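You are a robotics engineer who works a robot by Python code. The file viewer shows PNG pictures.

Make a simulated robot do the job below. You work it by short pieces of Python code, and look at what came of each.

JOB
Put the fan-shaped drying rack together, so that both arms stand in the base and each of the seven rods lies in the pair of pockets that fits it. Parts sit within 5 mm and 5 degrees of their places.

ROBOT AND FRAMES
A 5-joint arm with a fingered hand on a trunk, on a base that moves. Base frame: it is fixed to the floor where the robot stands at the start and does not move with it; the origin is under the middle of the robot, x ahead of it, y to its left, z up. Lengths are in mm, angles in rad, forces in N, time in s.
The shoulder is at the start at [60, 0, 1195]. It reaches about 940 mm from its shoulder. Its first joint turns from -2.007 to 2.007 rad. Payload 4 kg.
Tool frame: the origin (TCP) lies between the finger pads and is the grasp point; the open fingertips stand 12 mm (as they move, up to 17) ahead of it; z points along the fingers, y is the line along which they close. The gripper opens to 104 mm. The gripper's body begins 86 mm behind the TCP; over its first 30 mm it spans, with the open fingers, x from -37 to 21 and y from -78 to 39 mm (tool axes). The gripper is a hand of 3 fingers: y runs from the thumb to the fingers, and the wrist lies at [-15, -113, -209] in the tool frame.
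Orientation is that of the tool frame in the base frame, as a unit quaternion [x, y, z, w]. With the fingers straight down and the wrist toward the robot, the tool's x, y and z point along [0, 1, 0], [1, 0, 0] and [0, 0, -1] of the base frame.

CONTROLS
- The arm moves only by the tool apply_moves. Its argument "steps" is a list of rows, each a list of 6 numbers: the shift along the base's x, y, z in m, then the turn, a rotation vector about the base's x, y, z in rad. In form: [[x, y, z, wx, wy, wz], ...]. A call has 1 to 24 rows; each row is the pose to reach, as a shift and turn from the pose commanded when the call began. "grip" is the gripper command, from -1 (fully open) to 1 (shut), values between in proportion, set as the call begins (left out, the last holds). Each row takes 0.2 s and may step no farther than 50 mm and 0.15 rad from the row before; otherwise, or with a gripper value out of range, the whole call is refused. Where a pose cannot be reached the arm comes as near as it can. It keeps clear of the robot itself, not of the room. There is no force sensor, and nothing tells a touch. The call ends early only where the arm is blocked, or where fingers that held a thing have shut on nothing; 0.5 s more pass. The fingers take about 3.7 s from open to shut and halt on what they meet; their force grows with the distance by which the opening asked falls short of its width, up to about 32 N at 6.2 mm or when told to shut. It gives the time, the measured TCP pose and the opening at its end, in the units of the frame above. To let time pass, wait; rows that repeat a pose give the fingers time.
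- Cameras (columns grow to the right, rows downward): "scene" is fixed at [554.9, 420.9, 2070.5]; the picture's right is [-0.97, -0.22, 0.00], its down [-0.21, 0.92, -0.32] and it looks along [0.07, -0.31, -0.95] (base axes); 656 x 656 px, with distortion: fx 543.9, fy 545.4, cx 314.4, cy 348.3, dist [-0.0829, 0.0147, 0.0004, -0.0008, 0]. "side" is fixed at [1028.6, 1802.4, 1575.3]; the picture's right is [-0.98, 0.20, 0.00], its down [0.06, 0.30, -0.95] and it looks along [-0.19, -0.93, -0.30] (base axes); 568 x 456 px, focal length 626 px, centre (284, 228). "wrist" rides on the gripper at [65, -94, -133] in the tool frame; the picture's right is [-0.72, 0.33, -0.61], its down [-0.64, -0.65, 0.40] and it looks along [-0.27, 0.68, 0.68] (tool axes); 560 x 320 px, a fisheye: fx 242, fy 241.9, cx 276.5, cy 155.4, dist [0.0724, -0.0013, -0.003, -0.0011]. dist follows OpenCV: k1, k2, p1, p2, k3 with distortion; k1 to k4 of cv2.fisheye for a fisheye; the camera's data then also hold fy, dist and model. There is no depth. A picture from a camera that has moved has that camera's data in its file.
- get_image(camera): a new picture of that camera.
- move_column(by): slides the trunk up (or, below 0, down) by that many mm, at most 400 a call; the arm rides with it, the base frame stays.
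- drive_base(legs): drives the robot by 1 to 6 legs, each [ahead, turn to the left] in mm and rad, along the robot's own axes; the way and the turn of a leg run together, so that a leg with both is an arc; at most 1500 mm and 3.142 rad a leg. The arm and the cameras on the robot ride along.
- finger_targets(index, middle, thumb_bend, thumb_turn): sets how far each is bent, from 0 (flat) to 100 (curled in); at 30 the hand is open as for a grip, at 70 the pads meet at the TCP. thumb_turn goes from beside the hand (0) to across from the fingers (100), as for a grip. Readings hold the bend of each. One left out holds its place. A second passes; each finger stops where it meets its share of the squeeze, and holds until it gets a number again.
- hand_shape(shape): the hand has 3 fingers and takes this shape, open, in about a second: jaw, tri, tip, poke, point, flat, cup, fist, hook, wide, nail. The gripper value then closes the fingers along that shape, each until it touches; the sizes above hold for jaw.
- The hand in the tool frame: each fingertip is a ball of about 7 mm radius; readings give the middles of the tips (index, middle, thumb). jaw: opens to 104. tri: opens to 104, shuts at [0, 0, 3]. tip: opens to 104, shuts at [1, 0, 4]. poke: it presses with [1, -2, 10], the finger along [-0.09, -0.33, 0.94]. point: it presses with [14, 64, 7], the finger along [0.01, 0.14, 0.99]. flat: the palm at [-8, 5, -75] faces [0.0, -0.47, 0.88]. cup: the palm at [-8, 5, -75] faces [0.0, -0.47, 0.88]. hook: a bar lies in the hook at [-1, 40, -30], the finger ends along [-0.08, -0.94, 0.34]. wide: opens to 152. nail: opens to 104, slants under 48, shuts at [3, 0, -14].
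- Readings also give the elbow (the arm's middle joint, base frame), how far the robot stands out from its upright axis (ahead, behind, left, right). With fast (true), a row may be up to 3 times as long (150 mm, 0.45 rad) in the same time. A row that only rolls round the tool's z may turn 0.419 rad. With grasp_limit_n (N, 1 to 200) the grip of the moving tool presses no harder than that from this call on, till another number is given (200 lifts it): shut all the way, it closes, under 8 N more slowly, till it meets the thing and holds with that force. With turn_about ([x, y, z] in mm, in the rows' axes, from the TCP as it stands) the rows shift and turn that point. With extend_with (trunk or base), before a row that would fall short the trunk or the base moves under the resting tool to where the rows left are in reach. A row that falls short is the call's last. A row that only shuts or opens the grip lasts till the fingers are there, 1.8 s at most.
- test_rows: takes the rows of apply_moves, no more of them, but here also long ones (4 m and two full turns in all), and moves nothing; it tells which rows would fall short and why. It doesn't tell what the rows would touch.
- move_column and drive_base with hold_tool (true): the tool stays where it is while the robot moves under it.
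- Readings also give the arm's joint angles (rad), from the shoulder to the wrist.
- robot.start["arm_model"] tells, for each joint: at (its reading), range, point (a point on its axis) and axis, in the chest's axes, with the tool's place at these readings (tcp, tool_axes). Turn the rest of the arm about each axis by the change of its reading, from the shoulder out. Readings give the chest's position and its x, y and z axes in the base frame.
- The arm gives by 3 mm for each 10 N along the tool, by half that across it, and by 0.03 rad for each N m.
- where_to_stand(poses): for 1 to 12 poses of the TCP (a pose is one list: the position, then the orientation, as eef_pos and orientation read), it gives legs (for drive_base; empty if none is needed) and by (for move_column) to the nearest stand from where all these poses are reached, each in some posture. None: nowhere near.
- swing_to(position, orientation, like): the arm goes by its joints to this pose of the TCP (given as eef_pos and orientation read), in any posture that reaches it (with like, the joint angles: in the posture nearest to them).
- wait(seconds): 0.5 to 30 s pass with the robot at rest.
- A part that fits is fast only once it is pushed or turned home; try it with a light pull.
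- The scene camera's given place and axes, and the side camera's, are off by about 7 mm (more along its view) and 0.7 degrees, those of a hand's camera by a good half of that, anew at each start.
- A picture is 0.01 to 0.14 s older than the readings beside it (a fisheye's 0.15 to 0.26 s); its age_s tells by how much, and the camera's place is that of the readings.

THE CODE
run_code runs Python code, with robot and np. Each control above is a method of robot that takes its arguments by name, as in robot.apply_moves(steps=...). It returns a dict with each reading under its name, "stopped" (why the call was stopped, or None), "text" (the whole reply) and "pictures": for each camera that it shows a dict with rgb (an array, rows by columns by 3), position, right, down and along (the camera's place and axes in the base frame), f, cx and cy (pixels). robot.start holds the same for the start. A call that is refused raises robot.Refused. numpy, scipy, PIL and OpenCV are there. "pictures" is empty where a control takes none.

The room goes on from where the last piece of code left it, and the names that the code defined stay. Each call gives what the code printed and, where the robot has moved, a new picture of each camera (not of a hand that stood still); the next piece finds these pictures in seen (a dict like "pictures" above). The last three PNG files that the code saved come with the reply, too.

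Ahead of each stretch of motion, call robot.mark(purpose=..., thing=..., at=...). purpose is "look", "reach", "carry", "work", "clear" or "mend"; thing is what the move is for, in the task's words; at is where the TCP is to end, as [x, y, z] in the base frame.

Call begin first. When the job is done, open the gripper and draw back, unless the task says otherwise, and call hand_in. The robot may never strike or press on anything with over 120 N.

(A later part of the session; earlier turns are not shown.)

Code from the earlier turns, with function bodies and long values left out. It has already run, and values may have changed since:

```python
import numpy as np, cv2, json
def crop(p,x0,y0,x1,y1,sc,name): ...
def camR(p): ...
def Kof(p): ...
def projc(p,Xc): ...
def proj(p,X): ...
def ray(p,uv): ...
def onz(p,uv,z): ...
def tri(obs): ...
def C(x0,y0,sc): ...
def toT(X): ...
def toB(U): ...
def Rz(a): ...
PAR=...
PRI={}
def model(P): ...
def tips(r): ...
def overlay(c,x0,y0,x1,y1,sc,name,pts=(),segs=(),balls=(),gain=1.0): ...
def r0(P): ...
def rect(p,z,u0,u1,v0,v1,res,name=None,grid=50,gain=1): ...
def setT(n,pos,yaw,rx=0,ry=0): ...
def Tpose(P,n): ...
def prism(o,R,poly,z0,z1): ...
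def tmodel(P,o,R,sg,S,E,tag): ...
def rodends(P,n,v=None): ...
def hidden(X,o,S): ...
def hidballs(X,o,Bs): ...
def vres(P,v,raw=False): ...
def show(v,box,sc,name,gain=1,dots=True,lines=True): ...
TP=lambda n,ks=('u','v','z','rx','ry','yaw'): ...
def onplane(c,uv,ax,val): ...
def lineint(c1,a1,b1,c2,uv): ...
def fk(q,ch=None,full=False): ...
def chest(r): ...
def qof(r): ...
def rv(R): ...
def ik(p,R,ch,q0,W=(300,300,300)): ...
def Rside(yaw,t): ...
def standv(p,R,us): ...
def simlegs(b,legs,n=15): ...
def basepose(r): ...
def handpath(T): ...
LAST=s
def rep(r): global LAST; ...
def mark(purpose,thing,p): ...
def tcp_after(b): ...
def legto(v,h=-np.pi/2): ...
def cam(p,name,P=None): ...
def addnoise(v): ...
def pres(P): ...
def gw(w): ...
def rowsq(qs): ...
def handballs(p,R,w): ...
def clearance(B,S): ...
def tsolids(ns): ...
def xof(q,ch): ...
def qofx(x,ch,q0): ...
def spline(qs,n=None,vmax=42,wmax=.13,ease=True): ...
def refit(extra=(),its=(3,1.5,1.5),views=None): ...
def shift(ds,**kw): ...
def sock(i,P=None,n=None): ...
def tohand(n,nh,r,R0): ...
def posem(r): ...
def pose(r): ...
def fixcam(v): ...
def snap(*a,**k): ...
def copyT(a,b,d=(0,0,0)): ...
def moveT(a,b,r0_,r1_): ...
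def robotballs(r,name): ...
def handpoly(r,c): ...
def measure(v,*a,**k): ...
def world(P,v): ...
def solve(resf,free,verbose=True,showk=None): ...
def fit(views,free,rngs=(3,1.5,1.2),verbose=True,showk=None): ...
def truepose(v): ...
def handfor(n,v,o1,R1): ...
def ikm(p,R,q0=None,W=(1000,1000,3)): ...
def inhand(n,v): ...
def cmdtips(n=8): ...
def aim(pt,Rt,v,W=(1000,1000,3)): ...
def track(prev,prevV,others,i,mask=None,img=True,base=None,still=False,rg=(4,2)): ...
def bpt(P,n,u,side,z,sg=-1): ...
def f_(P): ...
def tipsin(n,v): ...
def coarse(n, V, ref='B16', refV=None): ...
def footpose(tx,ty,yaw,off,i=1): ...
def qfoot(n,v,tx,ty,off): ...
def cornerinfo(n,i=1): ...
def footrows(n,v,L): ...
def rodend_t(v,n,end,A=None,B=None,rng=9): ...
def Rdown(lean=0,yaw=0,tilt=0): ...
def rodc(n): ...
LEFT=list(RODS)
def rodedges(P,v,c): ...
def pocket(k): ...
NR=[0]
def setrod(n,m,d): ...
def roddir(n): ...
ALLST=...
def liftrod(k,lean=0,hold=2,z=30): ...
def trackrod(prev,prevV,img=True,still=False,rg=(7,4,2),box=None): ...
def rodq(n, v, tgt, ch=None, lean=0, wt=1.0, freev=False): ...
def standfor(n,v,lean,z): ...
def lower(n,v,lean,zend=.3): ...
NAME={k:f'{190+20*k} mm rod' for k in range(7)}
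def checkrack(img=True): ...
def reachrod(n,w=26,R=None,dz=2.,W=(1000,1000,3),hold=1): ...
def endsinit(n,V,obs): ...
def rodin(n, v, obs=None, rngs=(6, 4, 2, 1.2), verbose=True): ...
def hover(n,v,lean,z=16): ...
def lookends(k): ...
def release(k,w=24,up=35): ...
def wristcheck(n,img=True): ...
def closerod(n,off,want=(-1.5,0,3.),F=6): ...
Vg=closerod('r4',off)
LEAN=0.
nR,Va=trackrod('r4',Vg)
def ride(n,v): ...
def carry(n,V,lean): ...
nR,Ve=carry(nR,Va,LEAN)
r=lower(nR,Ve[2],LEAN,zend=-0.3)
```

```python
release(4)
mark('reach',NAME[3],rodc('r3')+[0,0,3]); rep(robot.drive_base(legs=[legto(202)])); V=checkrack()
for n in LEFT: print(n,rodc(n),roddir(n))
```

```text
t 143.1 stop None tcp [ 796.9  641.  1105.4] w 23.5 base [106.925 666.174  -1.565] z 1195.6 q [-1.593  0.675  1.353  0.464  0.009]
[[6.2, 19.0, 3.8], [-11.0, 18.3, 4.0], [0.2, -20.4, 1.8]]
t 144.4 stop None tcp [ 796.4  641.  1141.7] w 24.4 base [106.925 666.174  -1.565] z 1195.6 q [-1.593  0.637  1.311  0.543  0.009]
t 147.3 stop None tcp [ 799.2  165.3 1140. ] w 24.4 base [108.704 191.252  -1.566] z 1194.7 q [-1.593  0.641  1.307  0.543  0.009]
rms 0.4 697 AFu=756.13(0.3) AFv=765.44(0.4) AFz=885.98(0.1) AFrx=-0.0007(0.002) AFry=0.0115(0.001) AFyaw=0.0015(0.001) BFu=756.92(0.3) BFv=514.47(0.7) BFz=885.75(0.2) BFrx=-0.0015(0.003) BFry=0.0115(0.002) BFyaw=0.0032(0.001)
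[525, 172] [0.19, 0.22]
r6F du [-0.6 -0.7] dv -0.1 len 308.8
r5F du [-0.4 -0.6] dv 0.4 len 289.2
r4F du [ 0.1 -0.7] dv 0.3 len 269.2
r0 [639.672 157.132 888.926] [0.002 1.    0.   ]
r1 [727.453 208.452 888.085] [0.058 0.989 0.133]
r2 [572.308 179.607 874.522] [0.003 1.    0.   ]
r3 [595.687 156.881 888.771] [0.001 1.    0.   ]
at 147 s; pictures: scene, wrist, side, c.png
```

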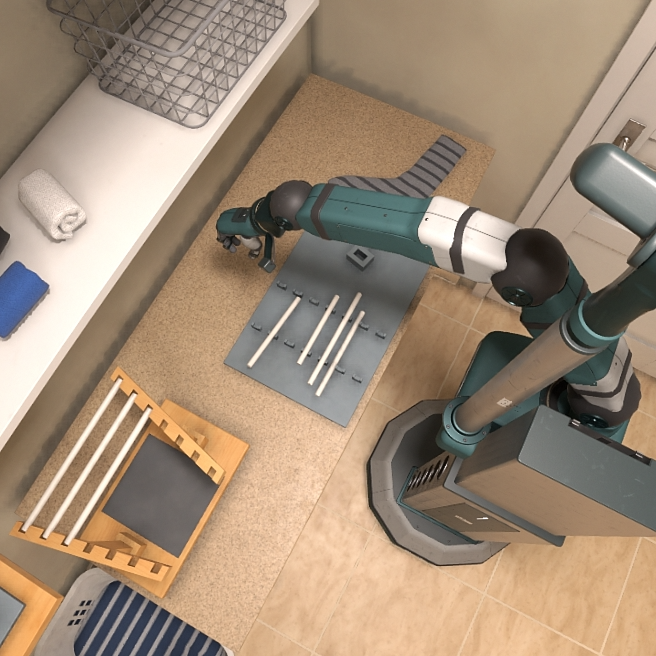

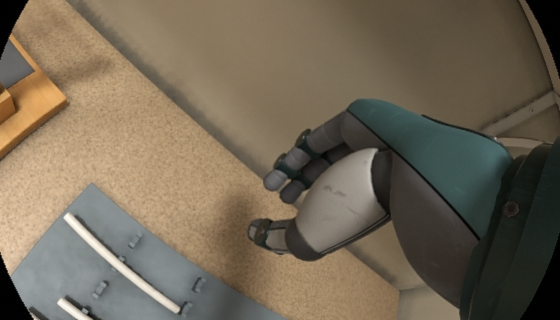

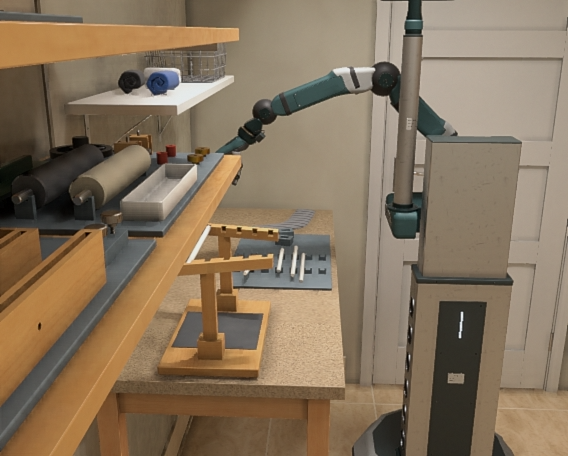

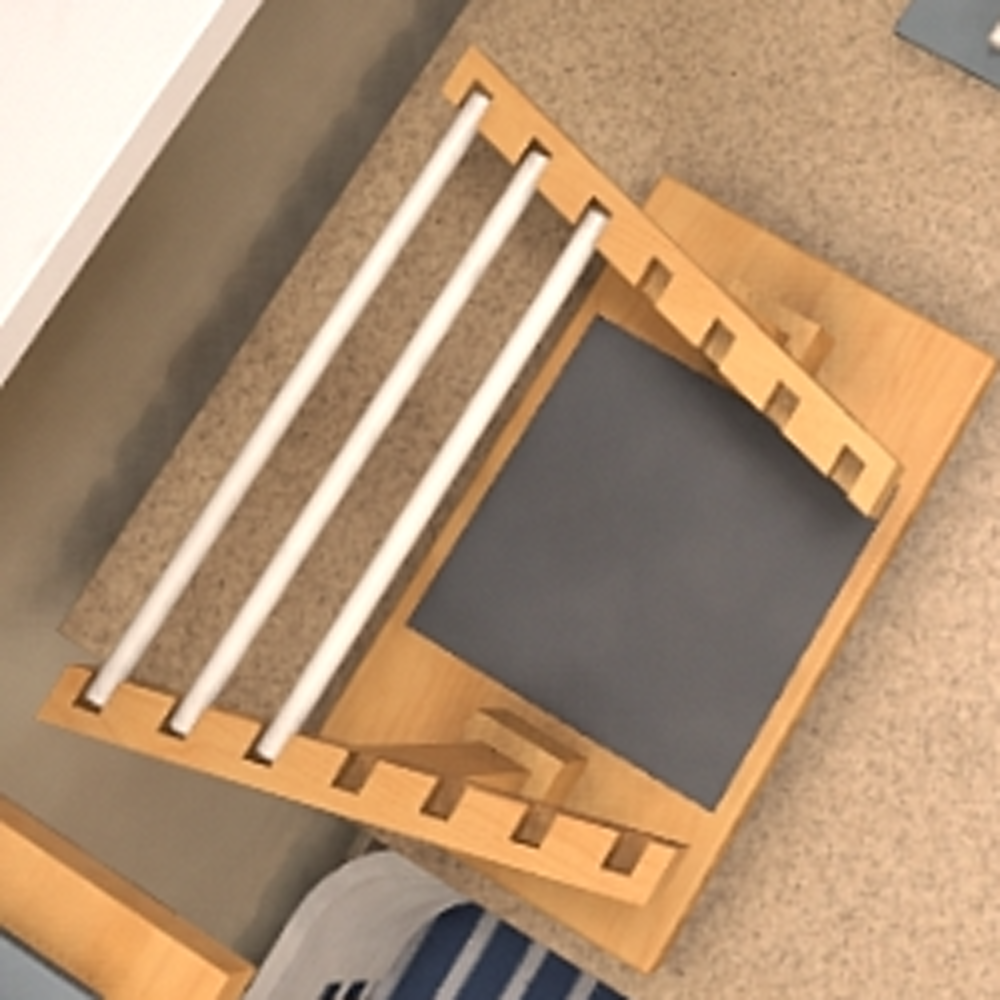

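```python
R=Rdown(); g=rodc('r3')-R@[-1,.5,3]; print(ikm(g,R,W=(1000,1000,3)))
crop(V[0]['p'],230,270,400,420,6,'a.png')
```

```text
(array([-1.59 ,  0.687,  2.189, -0.38 ,  0.001]), array([ 0.   , -0.   ,  0.   ,  0.   ,  0.   ,  0.023]))
at 147 s; pictures: a.png
```

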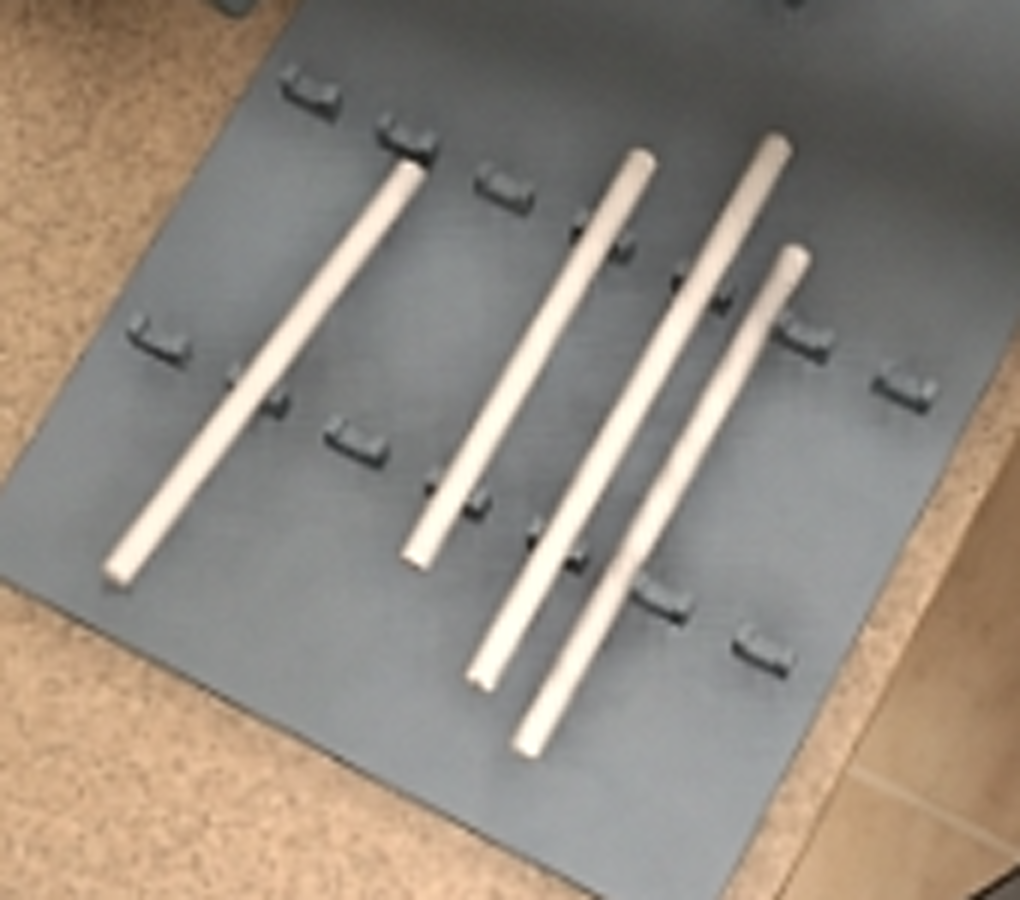

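```python
off=reachrod('r3',w=21,dz=3.,hold=2); print(off, LAST['fingertips']); Vg,off=wristcheck('r3')
```

```text
target [595.187 157.881 891.771] [-1.59   0.687  2.189 -0.38   0.001] [ 0.    -0.     0.     0.     0.     0.023]
t 150.3 stop None tcp [596.1 156.5 891.7] w 21.5 base [108.686 190.936  -1.566] z 1194.7 q [-1.588  0.688  2.187 -0.38   0.002]
[ 0.348 -0.365  2.916] [[6.0, 18.8, 3.8], [-10.8, 18.3, 4.0], [0.2, -18.2, 3.4]]
rms 0.52 312 n50_0=0.34(0.05) n50_1=1.34(0.09) n50_2=-0.53(0.07) n50_3=0.0009(0.0004) n50_4=-0.0022(0.0007) n50_5=-0.0006(0.0004)
[306] [0.28]
rod in tool [-0.99  -0.739  2.377] [1.    0.021 0.002]
at 150 s; pictures: scene, wrist, side, a.png
```

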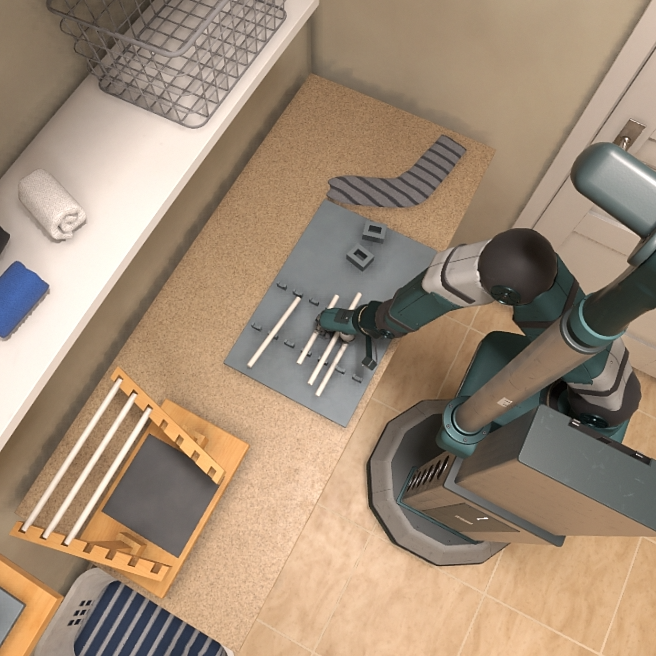

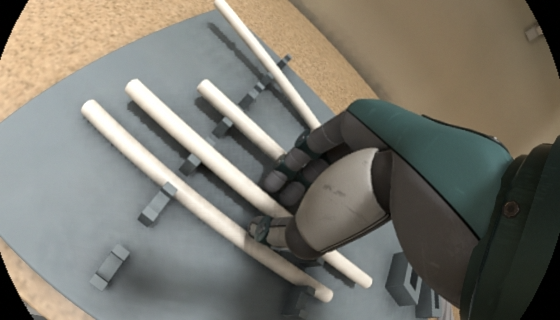

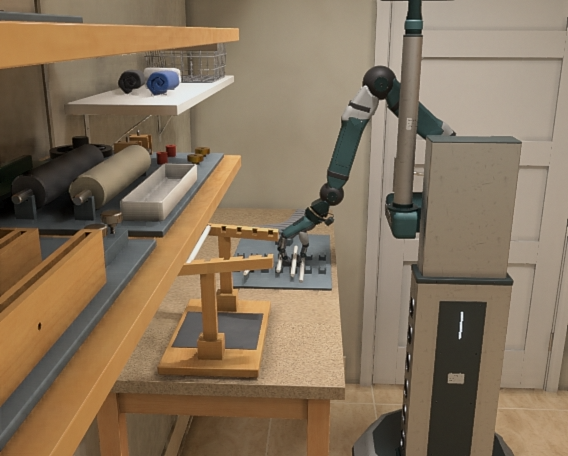

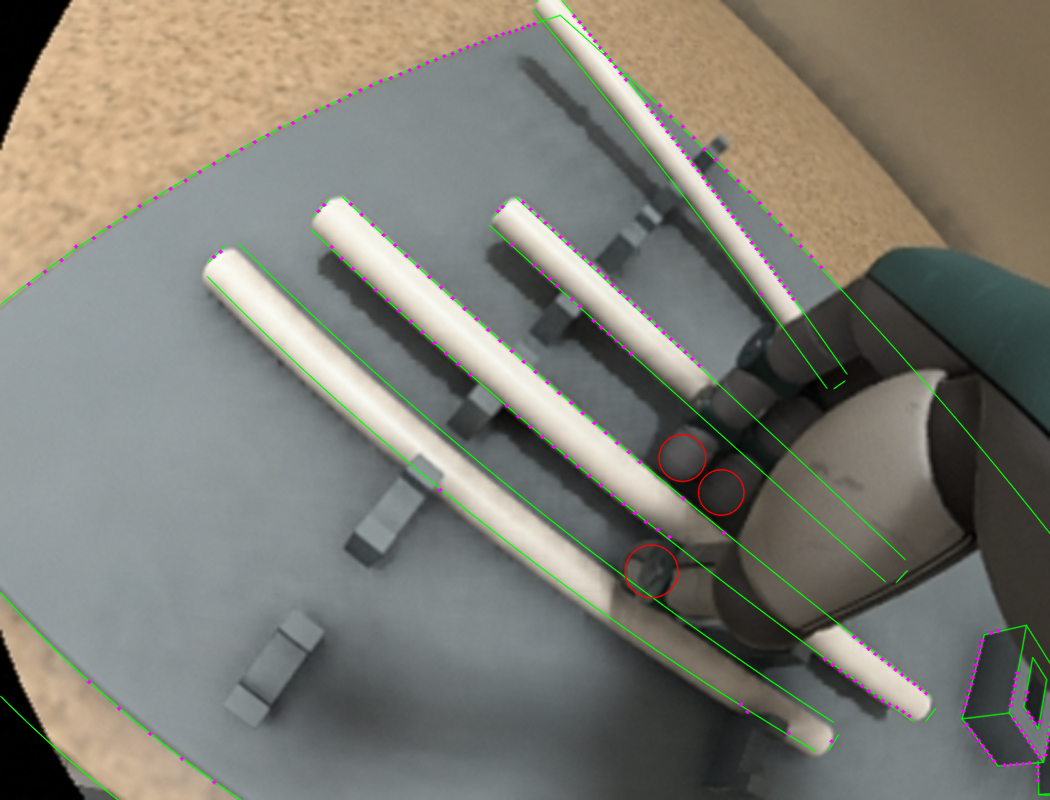

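```python
Vr3=Vg; Vg=closerod('r3',off)
```

```text
trim [-0.739 -0.016  0.623]
t 152.6 stop None tcp [593.5 157.4 891.7] w 8.0 base [108.589 190.91   -1.566] z 1194.7 q [-1.59   0.686  2.194 -0.384  0.002]
[67.0, 66.0, 67.0, 100.0] [[5.5, 12.5, 4.5], [-11.4, 11.6, 3.7], [-0.2, -10.6, 3.3]]
rms 0.48 233 n51_0=0.2953(0.07) n51_1=0.0947(0.1) n51_2=0.0206(0.07) n51_3=0.0029(0.0005) n51_4=-0.0020(0.0008) n51_5=0.0008(0.0004)
[227] [0.23]
rod in tool [-0.673  1.829  2.93 ] [1.    0.024 0.004]
at 153 s; pictures: scene, wrist, side, a.png
```

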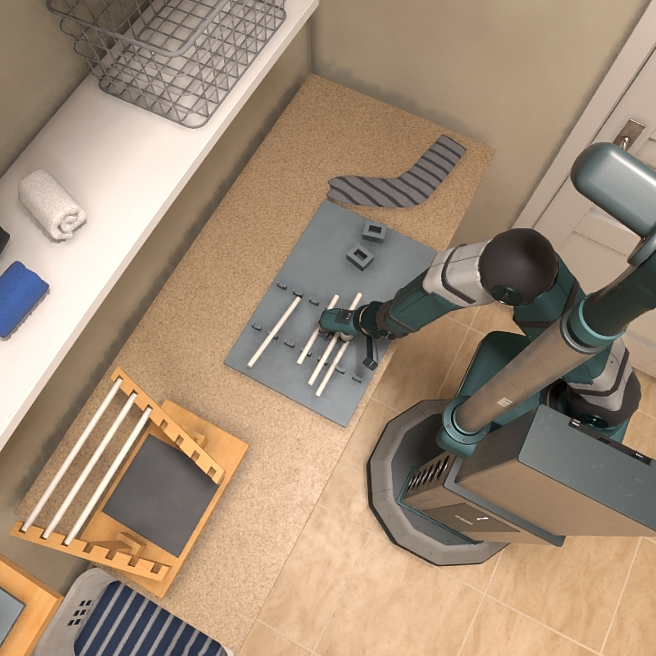

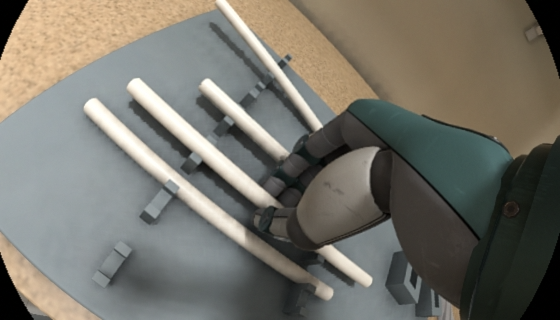

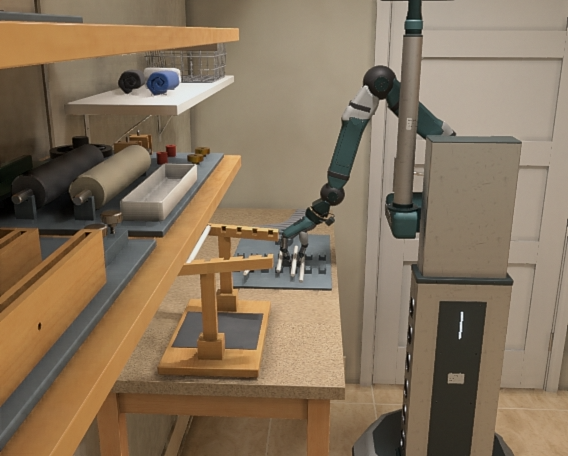

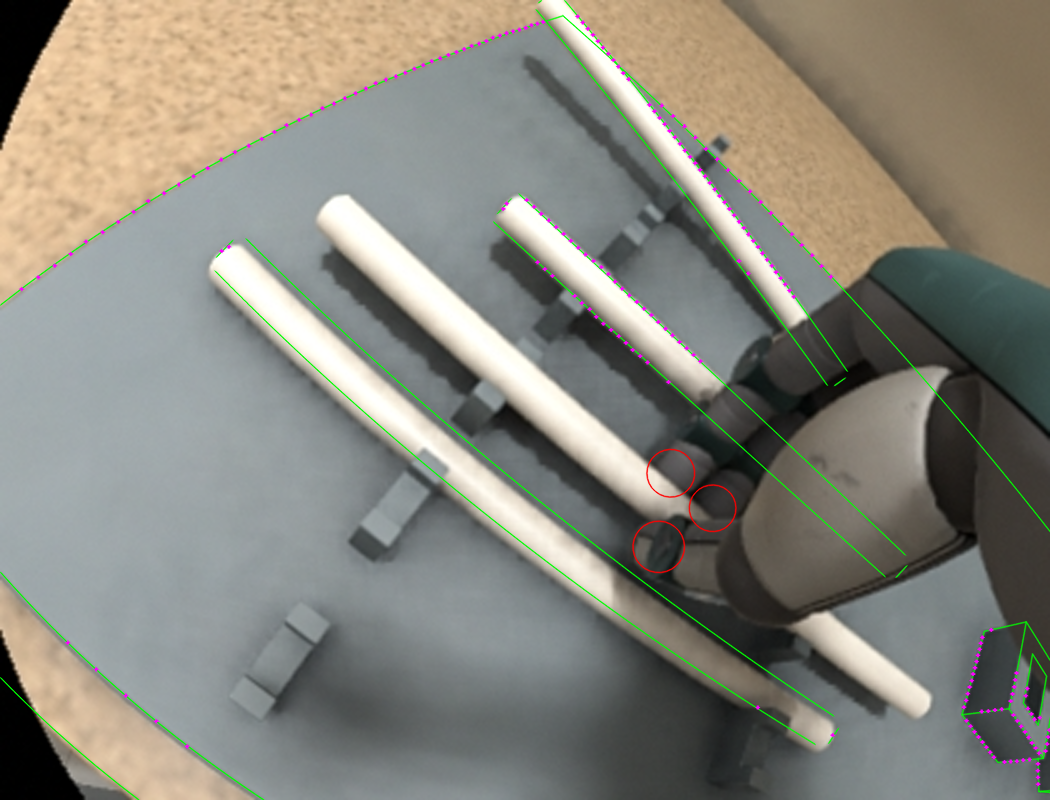

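```python
mark('carry',NAME[3],pocket(3).mean(0)+[0,0,3]); liftrod(3,LEAN,z=34,hold=2); print(LAST['fingertips'],LAST['bend'])
nR,Va=trackrod('r3',Vg)
```

```text
[-1.566  0.525  1.506  0.465 -0.   ] [ 0.  0. -0. -0.  0. -0.]
t 155.4 stop None tcp [ 758.2  144.4 1135.5] w 7.1 base [108.492 190.884  -1.566] z 1194.7 q [-1.564  0.522  1.515  0.456 -0.002]
[[5.5, 12.5, 4.5], [-11.4, 11.6, 3.7], [-0.2, -10.6, 3.3]] [67.0, 67.0, 68.0, 100.0]
rms 0.56 494 r3_13u=760.39(0.5) r3_13v=145.02(0.6) r3_13z=1131.54(0.9) r3_13a=0.0638(0.007) r3_13b=-0.0075(0.01) n52_0=-0.40(0.3) n52_1=0.94(0.3) n52_2=1.28(0.3) n52_3=-0.0041(0.001) n52_4=-0.0033(0.001) n52_5=0.0010(0.0004)
[42, 6, 435] [0.16, 0.26, 0.34]
in tool [-0.281  2.603  5.238] [0.998 0.064 0.003] ends-pockets [[-7.0, -494.5, 30.2], [9.7, -495.8, 28.1]]
at 155 s; pictures: scene, wrist, side, a.png, b.png
```

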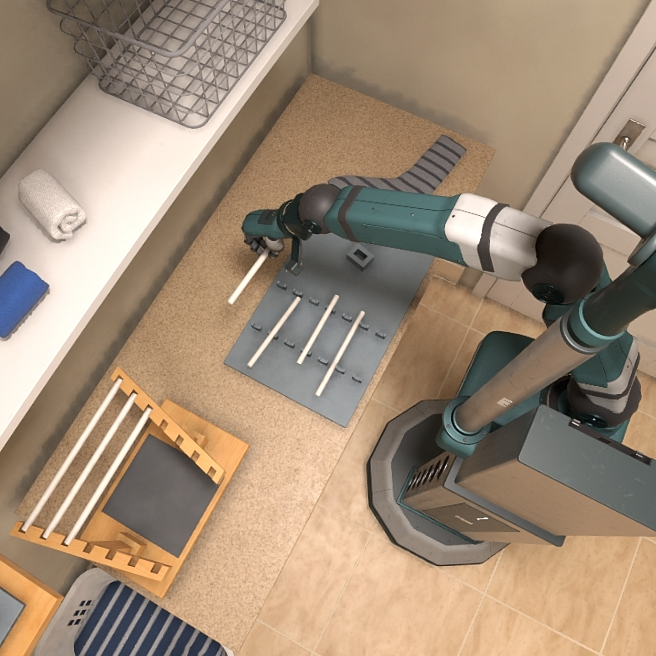

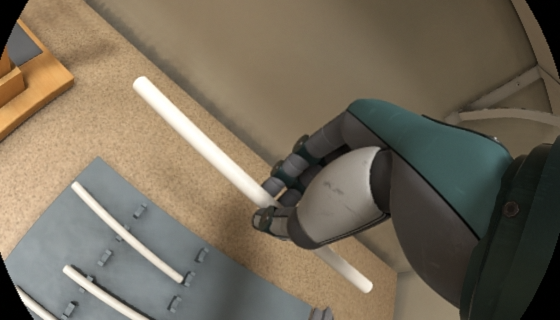

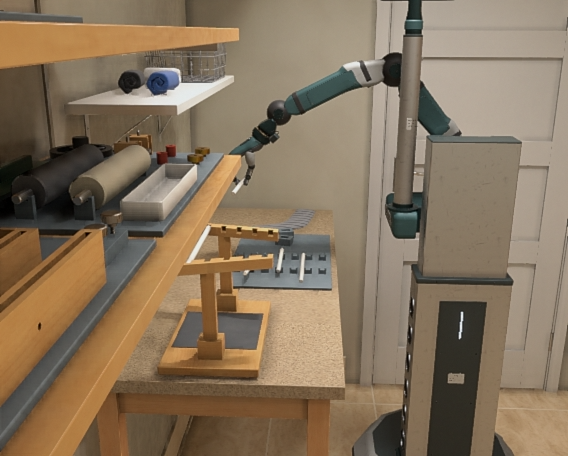

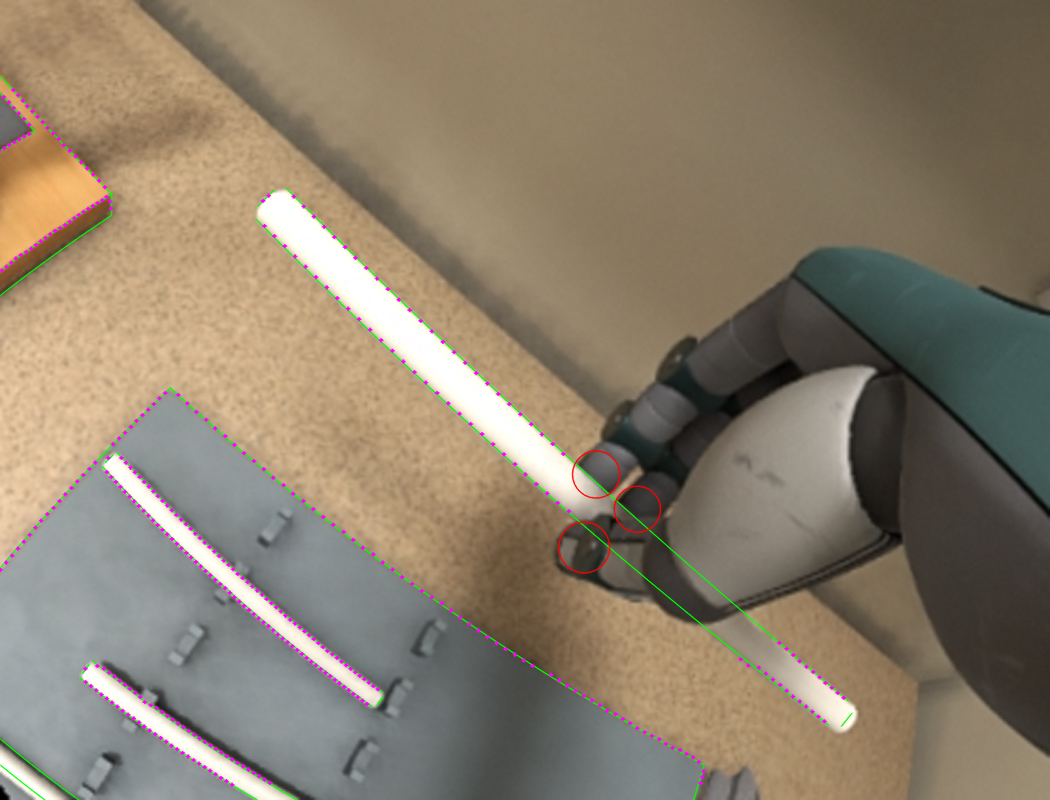

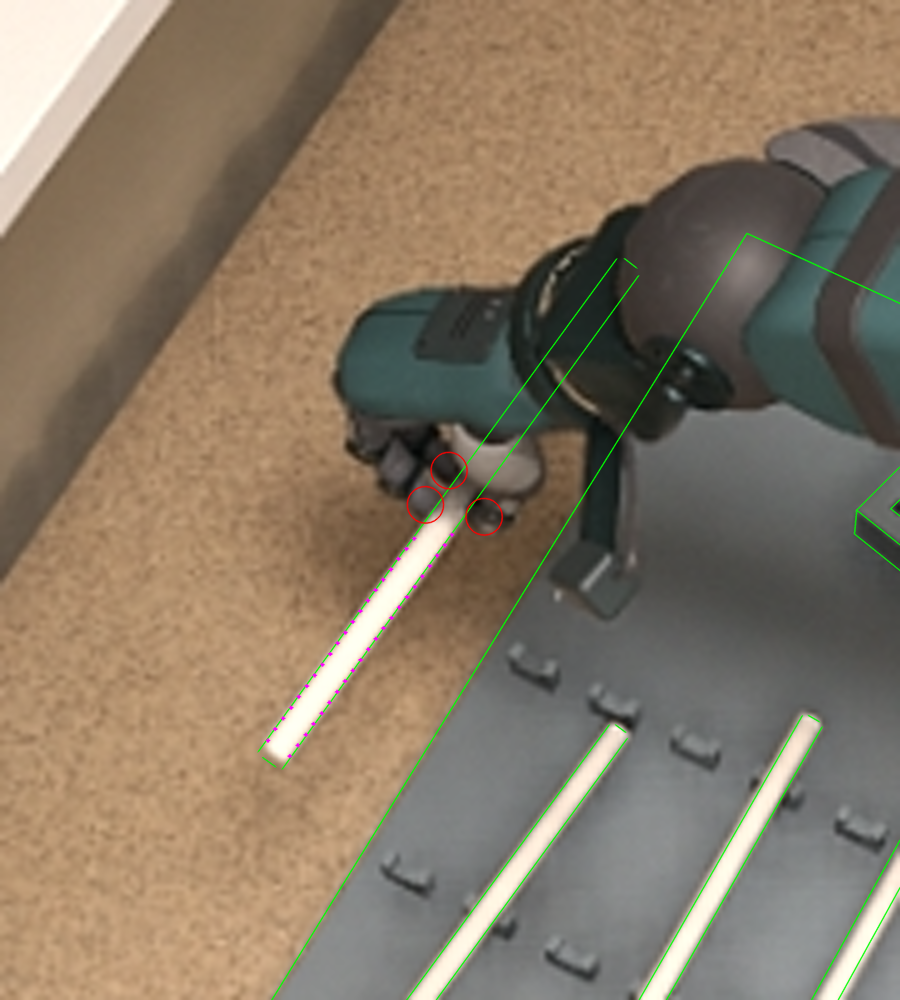

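```python
print(standfor(nR,Va[2],LEAN,34))
nR,Ve=carry(nR,Va,LEAN); print(LAST['fingertips'])
```

```text
(np.float64(634.4065996976407), array([-1.647,  0.527,  1.492,  0.477,  0.012]))
stand 634.4065996976407
t 158.1 stop None tcp [ 757.9  575.5 1134.3] w 7.1 base [109.295 629.124  -1.577] z 1194.2 q [-1.564  0.522  1.517  0.454 -0.002]
[-1.662  0.54   1.516  0.44   0.022] [ 0.    -0.002 -0.    -0.01   1.356  0.   ]
t 159.5 stop None tcp [ 758.3  640.7 1127.8] w 7.1 base [109.938 629.814  -1.577] z 1195.1 q [-1.662  0.541  1.508  0.447  0.019]
rms 0.54 1046 r3_15u=758.46(0.2) r3_15v=638.84(0.3) r3_15z=1122.74(0.3) r3_15a=0.0012(0.002) r3_15b=0.0000(0.004) n53_0=-1.68(0.03) n53_1=-1.55(0.03) n53_2=-0.57(0.04) n53_3=0.0000(0.0003) n53_4=-0.0006(0.0003) n53_5=-0.0007(0.0002)
[60, 16, 959] [0.15, 0.29, 0.33]
in tool [-0.529  1.837  4.517] [0.997 0.07  0.012] ends-pockets [[-1.1, -1.0, 20.4], [-0.0, -1.7, 20.2]]
[[5.5, 12.5, 4.5], [-11.4, 11.6, 3.7], [-0.2, -10.6, 3.3]]
at 160 s; pictures: scene, wrist, side, a.png, b.png
```

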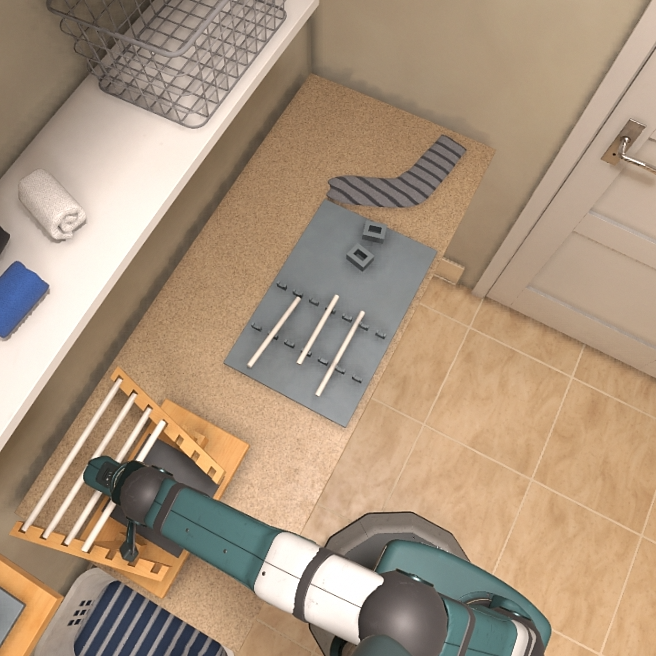

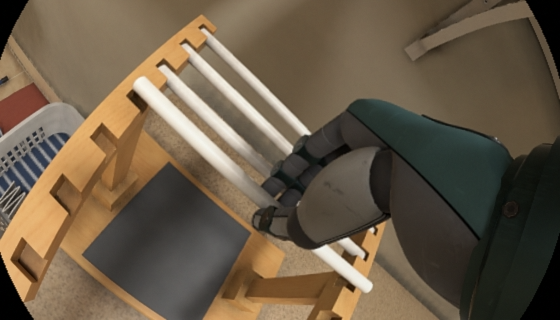

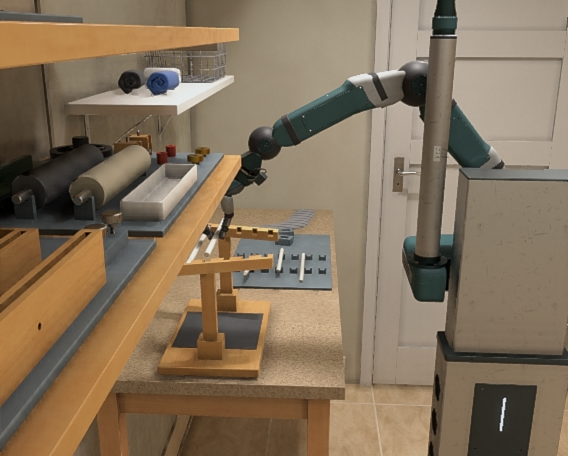

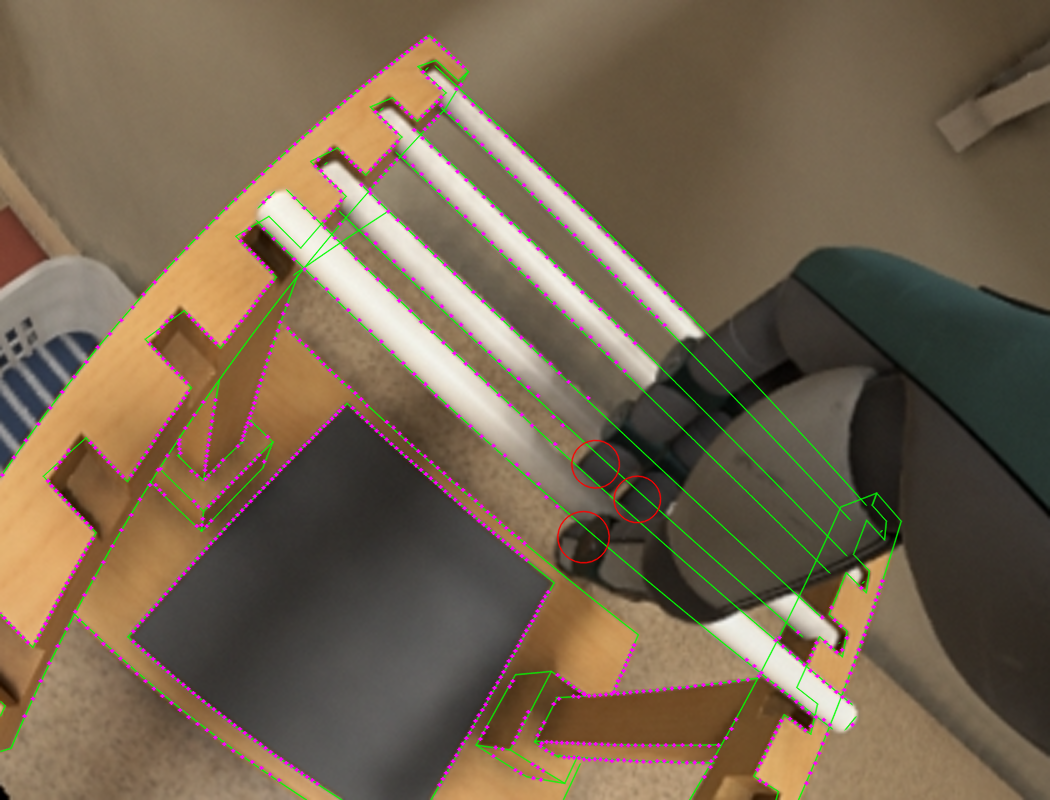

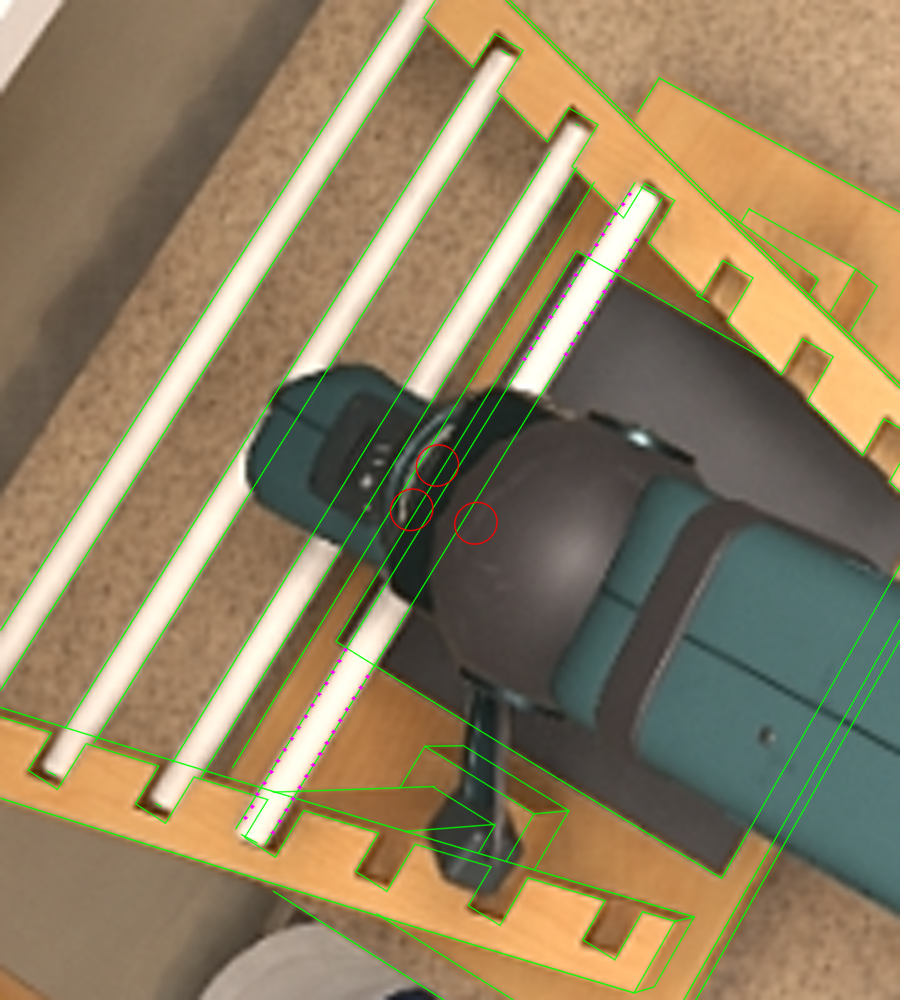

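```python
r=lower(nR,Ve[2],LEAN,zend=-0.3); V=lookends(3)
```

```text
t 160.8 stop None tcp [ 758.5  643.1 1105.5] w 7.1 base [110.035 629.84   -1.577] z 1195.1 q [-1.665  0.569  1.529  0.4    0.023]
at 161 s; pictures: scene, wrist, side, c.png
```

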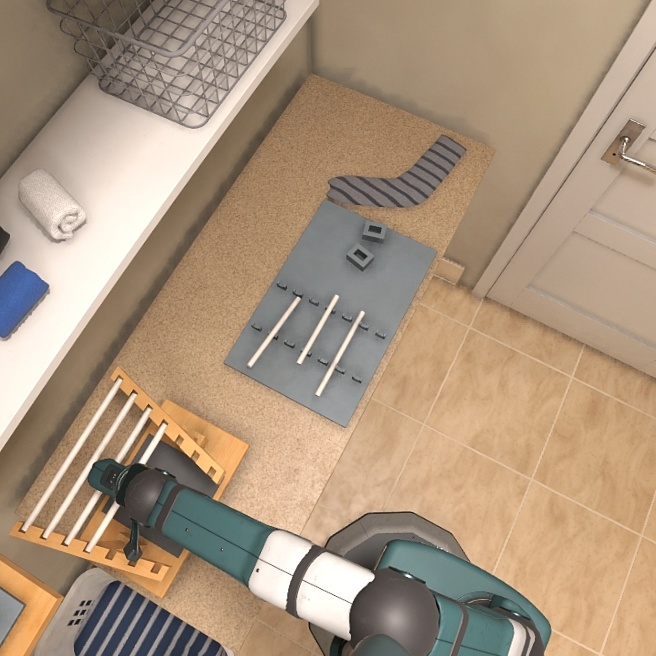

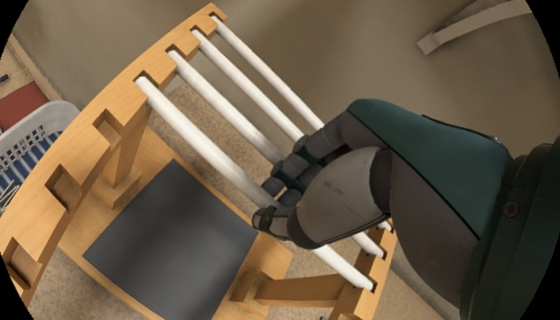

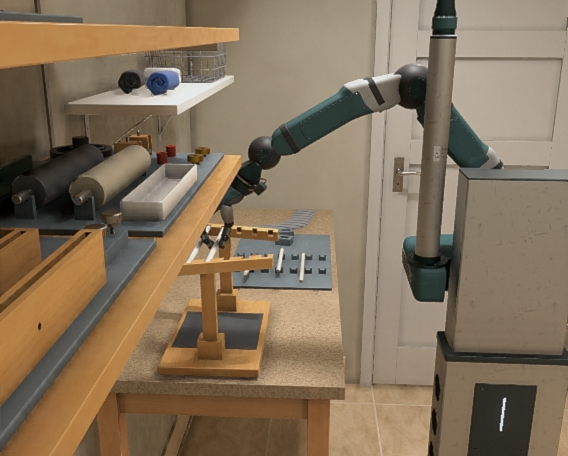

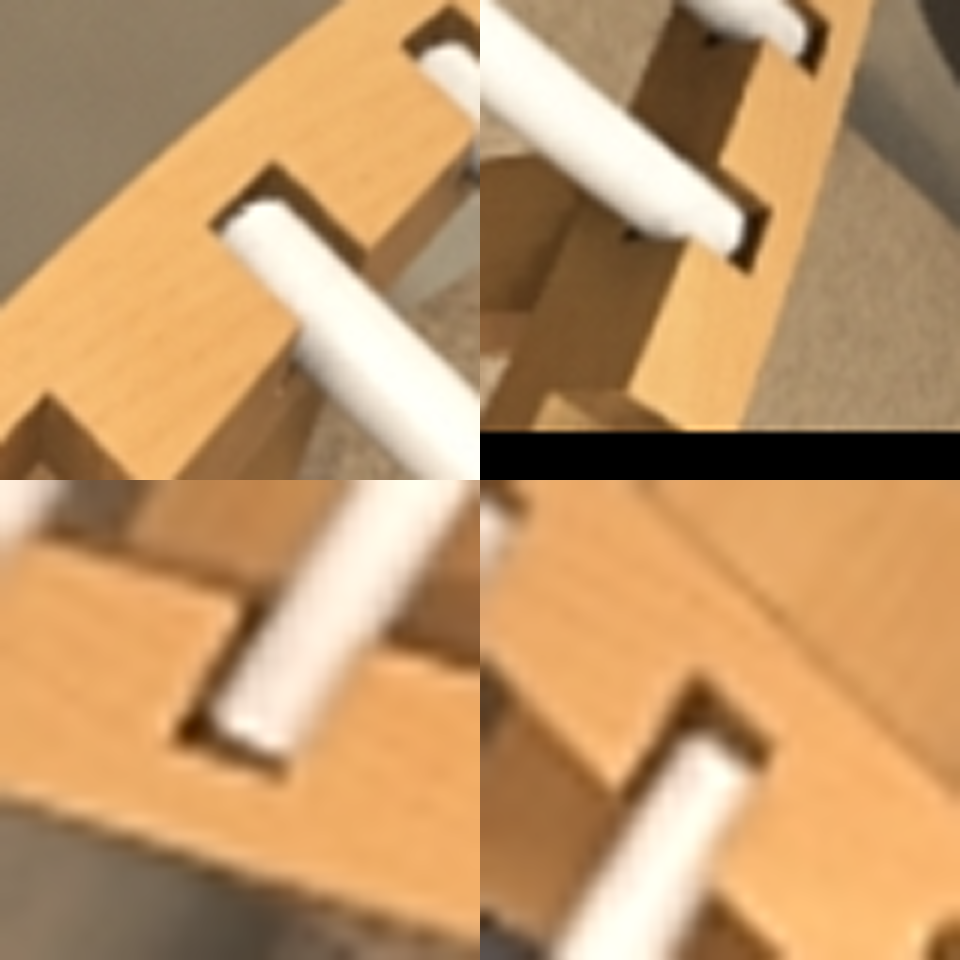

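```python
Vn=snap(('scene','side'),T=['AF','BF'],empty='AB',rods=list(LEFT),ends=True)
Vn[1]['ends']=False
for v in Vn: v['skip']=ALLST
PRI['r2z']=(873.1,1.)
K=['r2'+k for k in 'uvza']+['r1'+k for k in 'uvzab']
print({k:round(PAR[k],3) for k in K})
fit(Vn+[Vr3[2],Vg[2],Va[2]],K,(5,3,1.5,1.2))
show(Vg[2],(0,0,420,320),2.5,'a.png'); show(Vn[0],(230,270,400,420),6,'b.png'); show(Vn[1],(230,220,340,300),9,'c.png')
```

```text
{'r2u': 572.308, 'r2v': 179.607, 'r2z': 874.522, 'r2a': 0.003, 'r1u': 727.453, 'r1v': 208.452, 'r1z': 888.085, 'r1a': 0.058, 'r1b': 0.135}
rms 0.5 1412 r2u=570.45(0.07) r2v=179.65(0.1) r2z=873.85(0.2) r2a=0.0041(0.0006) r1u=727.09(0.08) r1v=209.08(0.3) r1z=888.21(0.1) r1a=0.0599(0.001) r1b=0.1331(0.002)
[198, 33, 410, 327, 435] [0.26, 0.21, 0.31, 0.28, 0.31]
at 161 s; pictures: a.png, b.png, c.png
```

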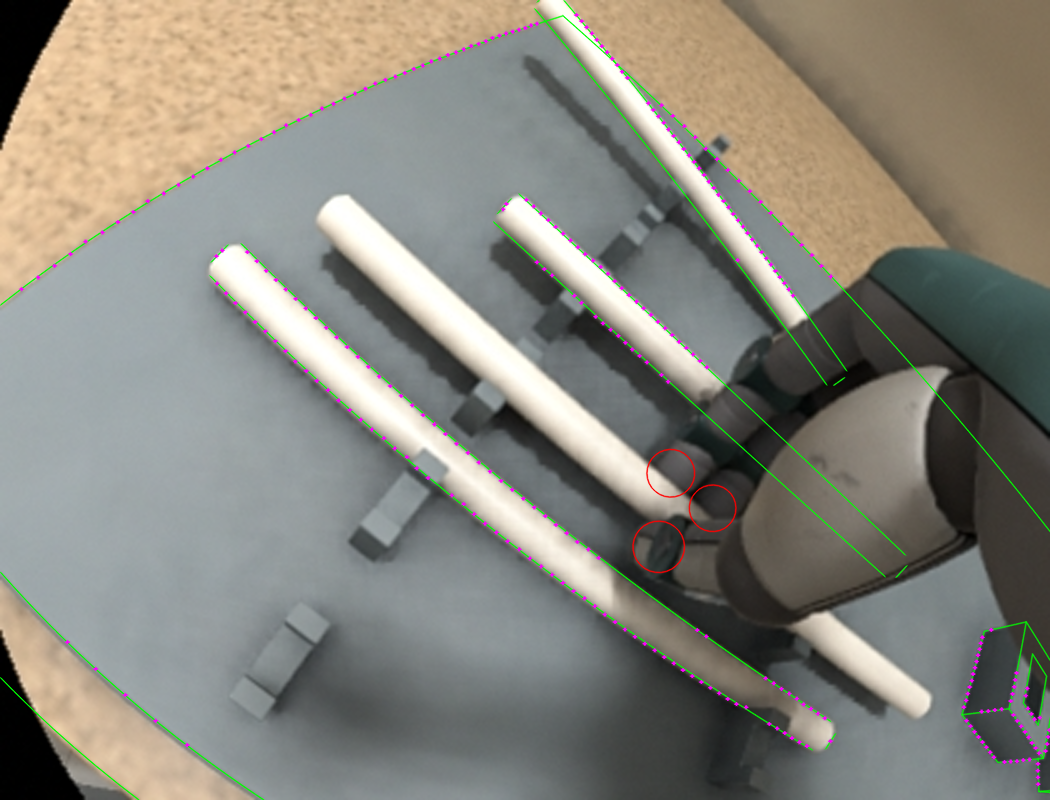

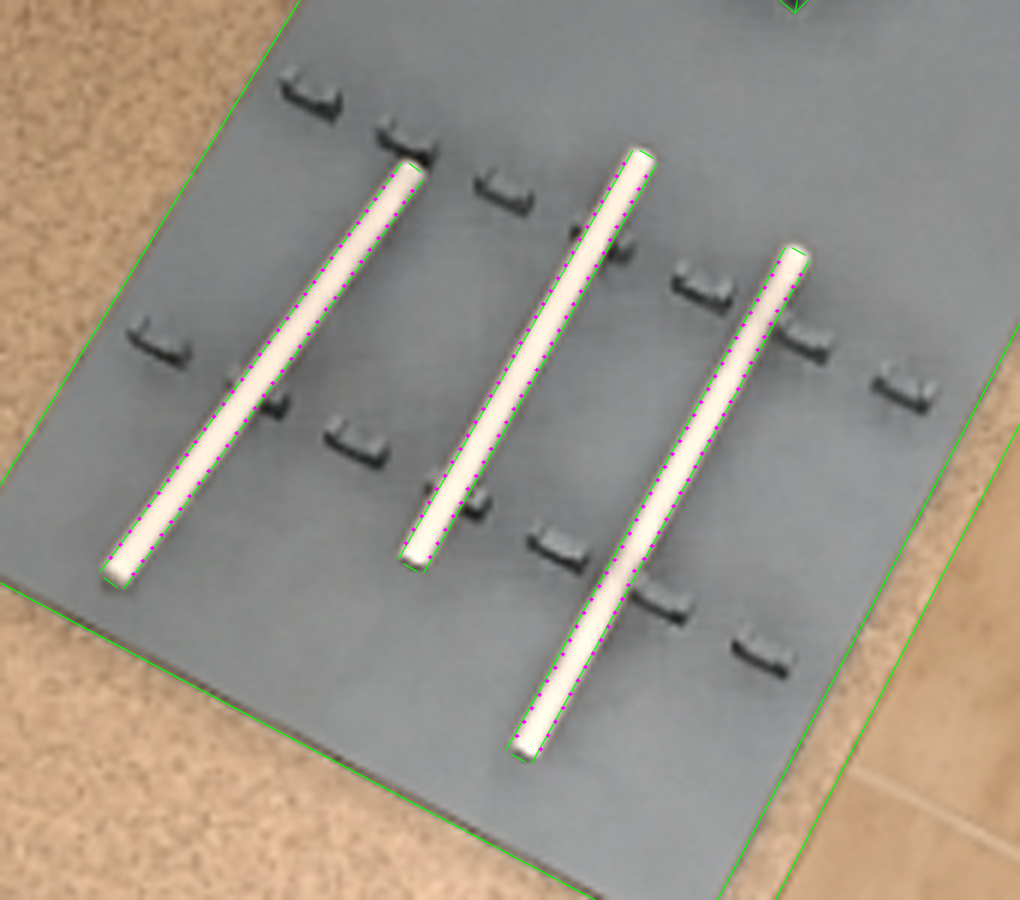

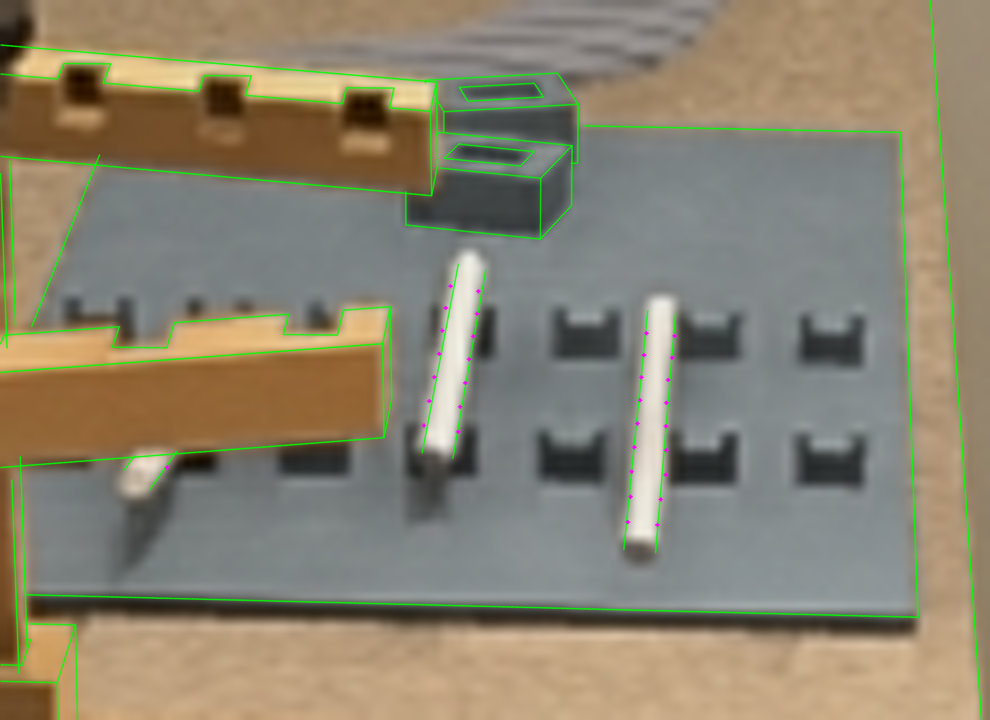

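```python
release(3)
mark('reach',NAME[2],rodc('r2')+[0,0,5]); rep(robot.drive_base(legs=[legto(226)])); V=checkrack()
R=Rdown(); g=rodc('r2')-R@[-1,.5,5]; print(g,ikm(g,R,W=(1000,1000,3)))
```

```text
t 162.5 stop None tcp [ 758.   641.8 1107. ] w 24.6 base [109.648 629.737  -1.577] z 1195.1 q [-1.663  0.565  1.532  0.398  0.023]
[[6.9, 19.4, 4.5], [-10.7, 18.4, 3.1], [0.2, -19.6, 2.7]]
t 163.7 stop None tcp [ 757.9  643.  1141.9] w 24.1 base [109.648 629.737  -1.577] z 1195.1 q [-1.665  0.527  1.489  0.48   0.023]
t 166.4 stop None tcp [ 756.3  244.8 1141.4] w 24.1 base [107.825 232.013  -1.577] z 1194.9 q [-1.665  0.527  1.489  0.48   0.023]
rms 0.41 827 AFu=756.23(0.3) AFv=765.14(0.4) AFz=885.96(0.1) AFrx=-0.0019(0.002) AFry=0.0115(0.001) AFyaw=0.0009(0.001) BFu=756.91(0.3) BFv=514.40(0.7) BFz=885.76(0.2) BFrx=-0.0018(0.003) BFry=0.0117(0.002) BFyaw=0.0033(0.001)
[629, 198] [0.19, 0.22]
r6F du [-0.7 -0.8] dv -0.0 len 308.7
r5F du [-0.4 -0.6] dv 0.5 len 289.1
r4F du [-0.  -0.2] dv 0.2 len 269.5
r3F du [ 0.3 -1. ] dv 1.1 len 249.5
[569.946 180.652 878.853] (array([-1.563,  0.702,  2.256, -0.463, -0.001]), array([ 0.   ,  0.   ,  0.   , -0.   ,  0.   , -0.014]))
at 166 s; pictures: scene, wrist, side, c.png
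```

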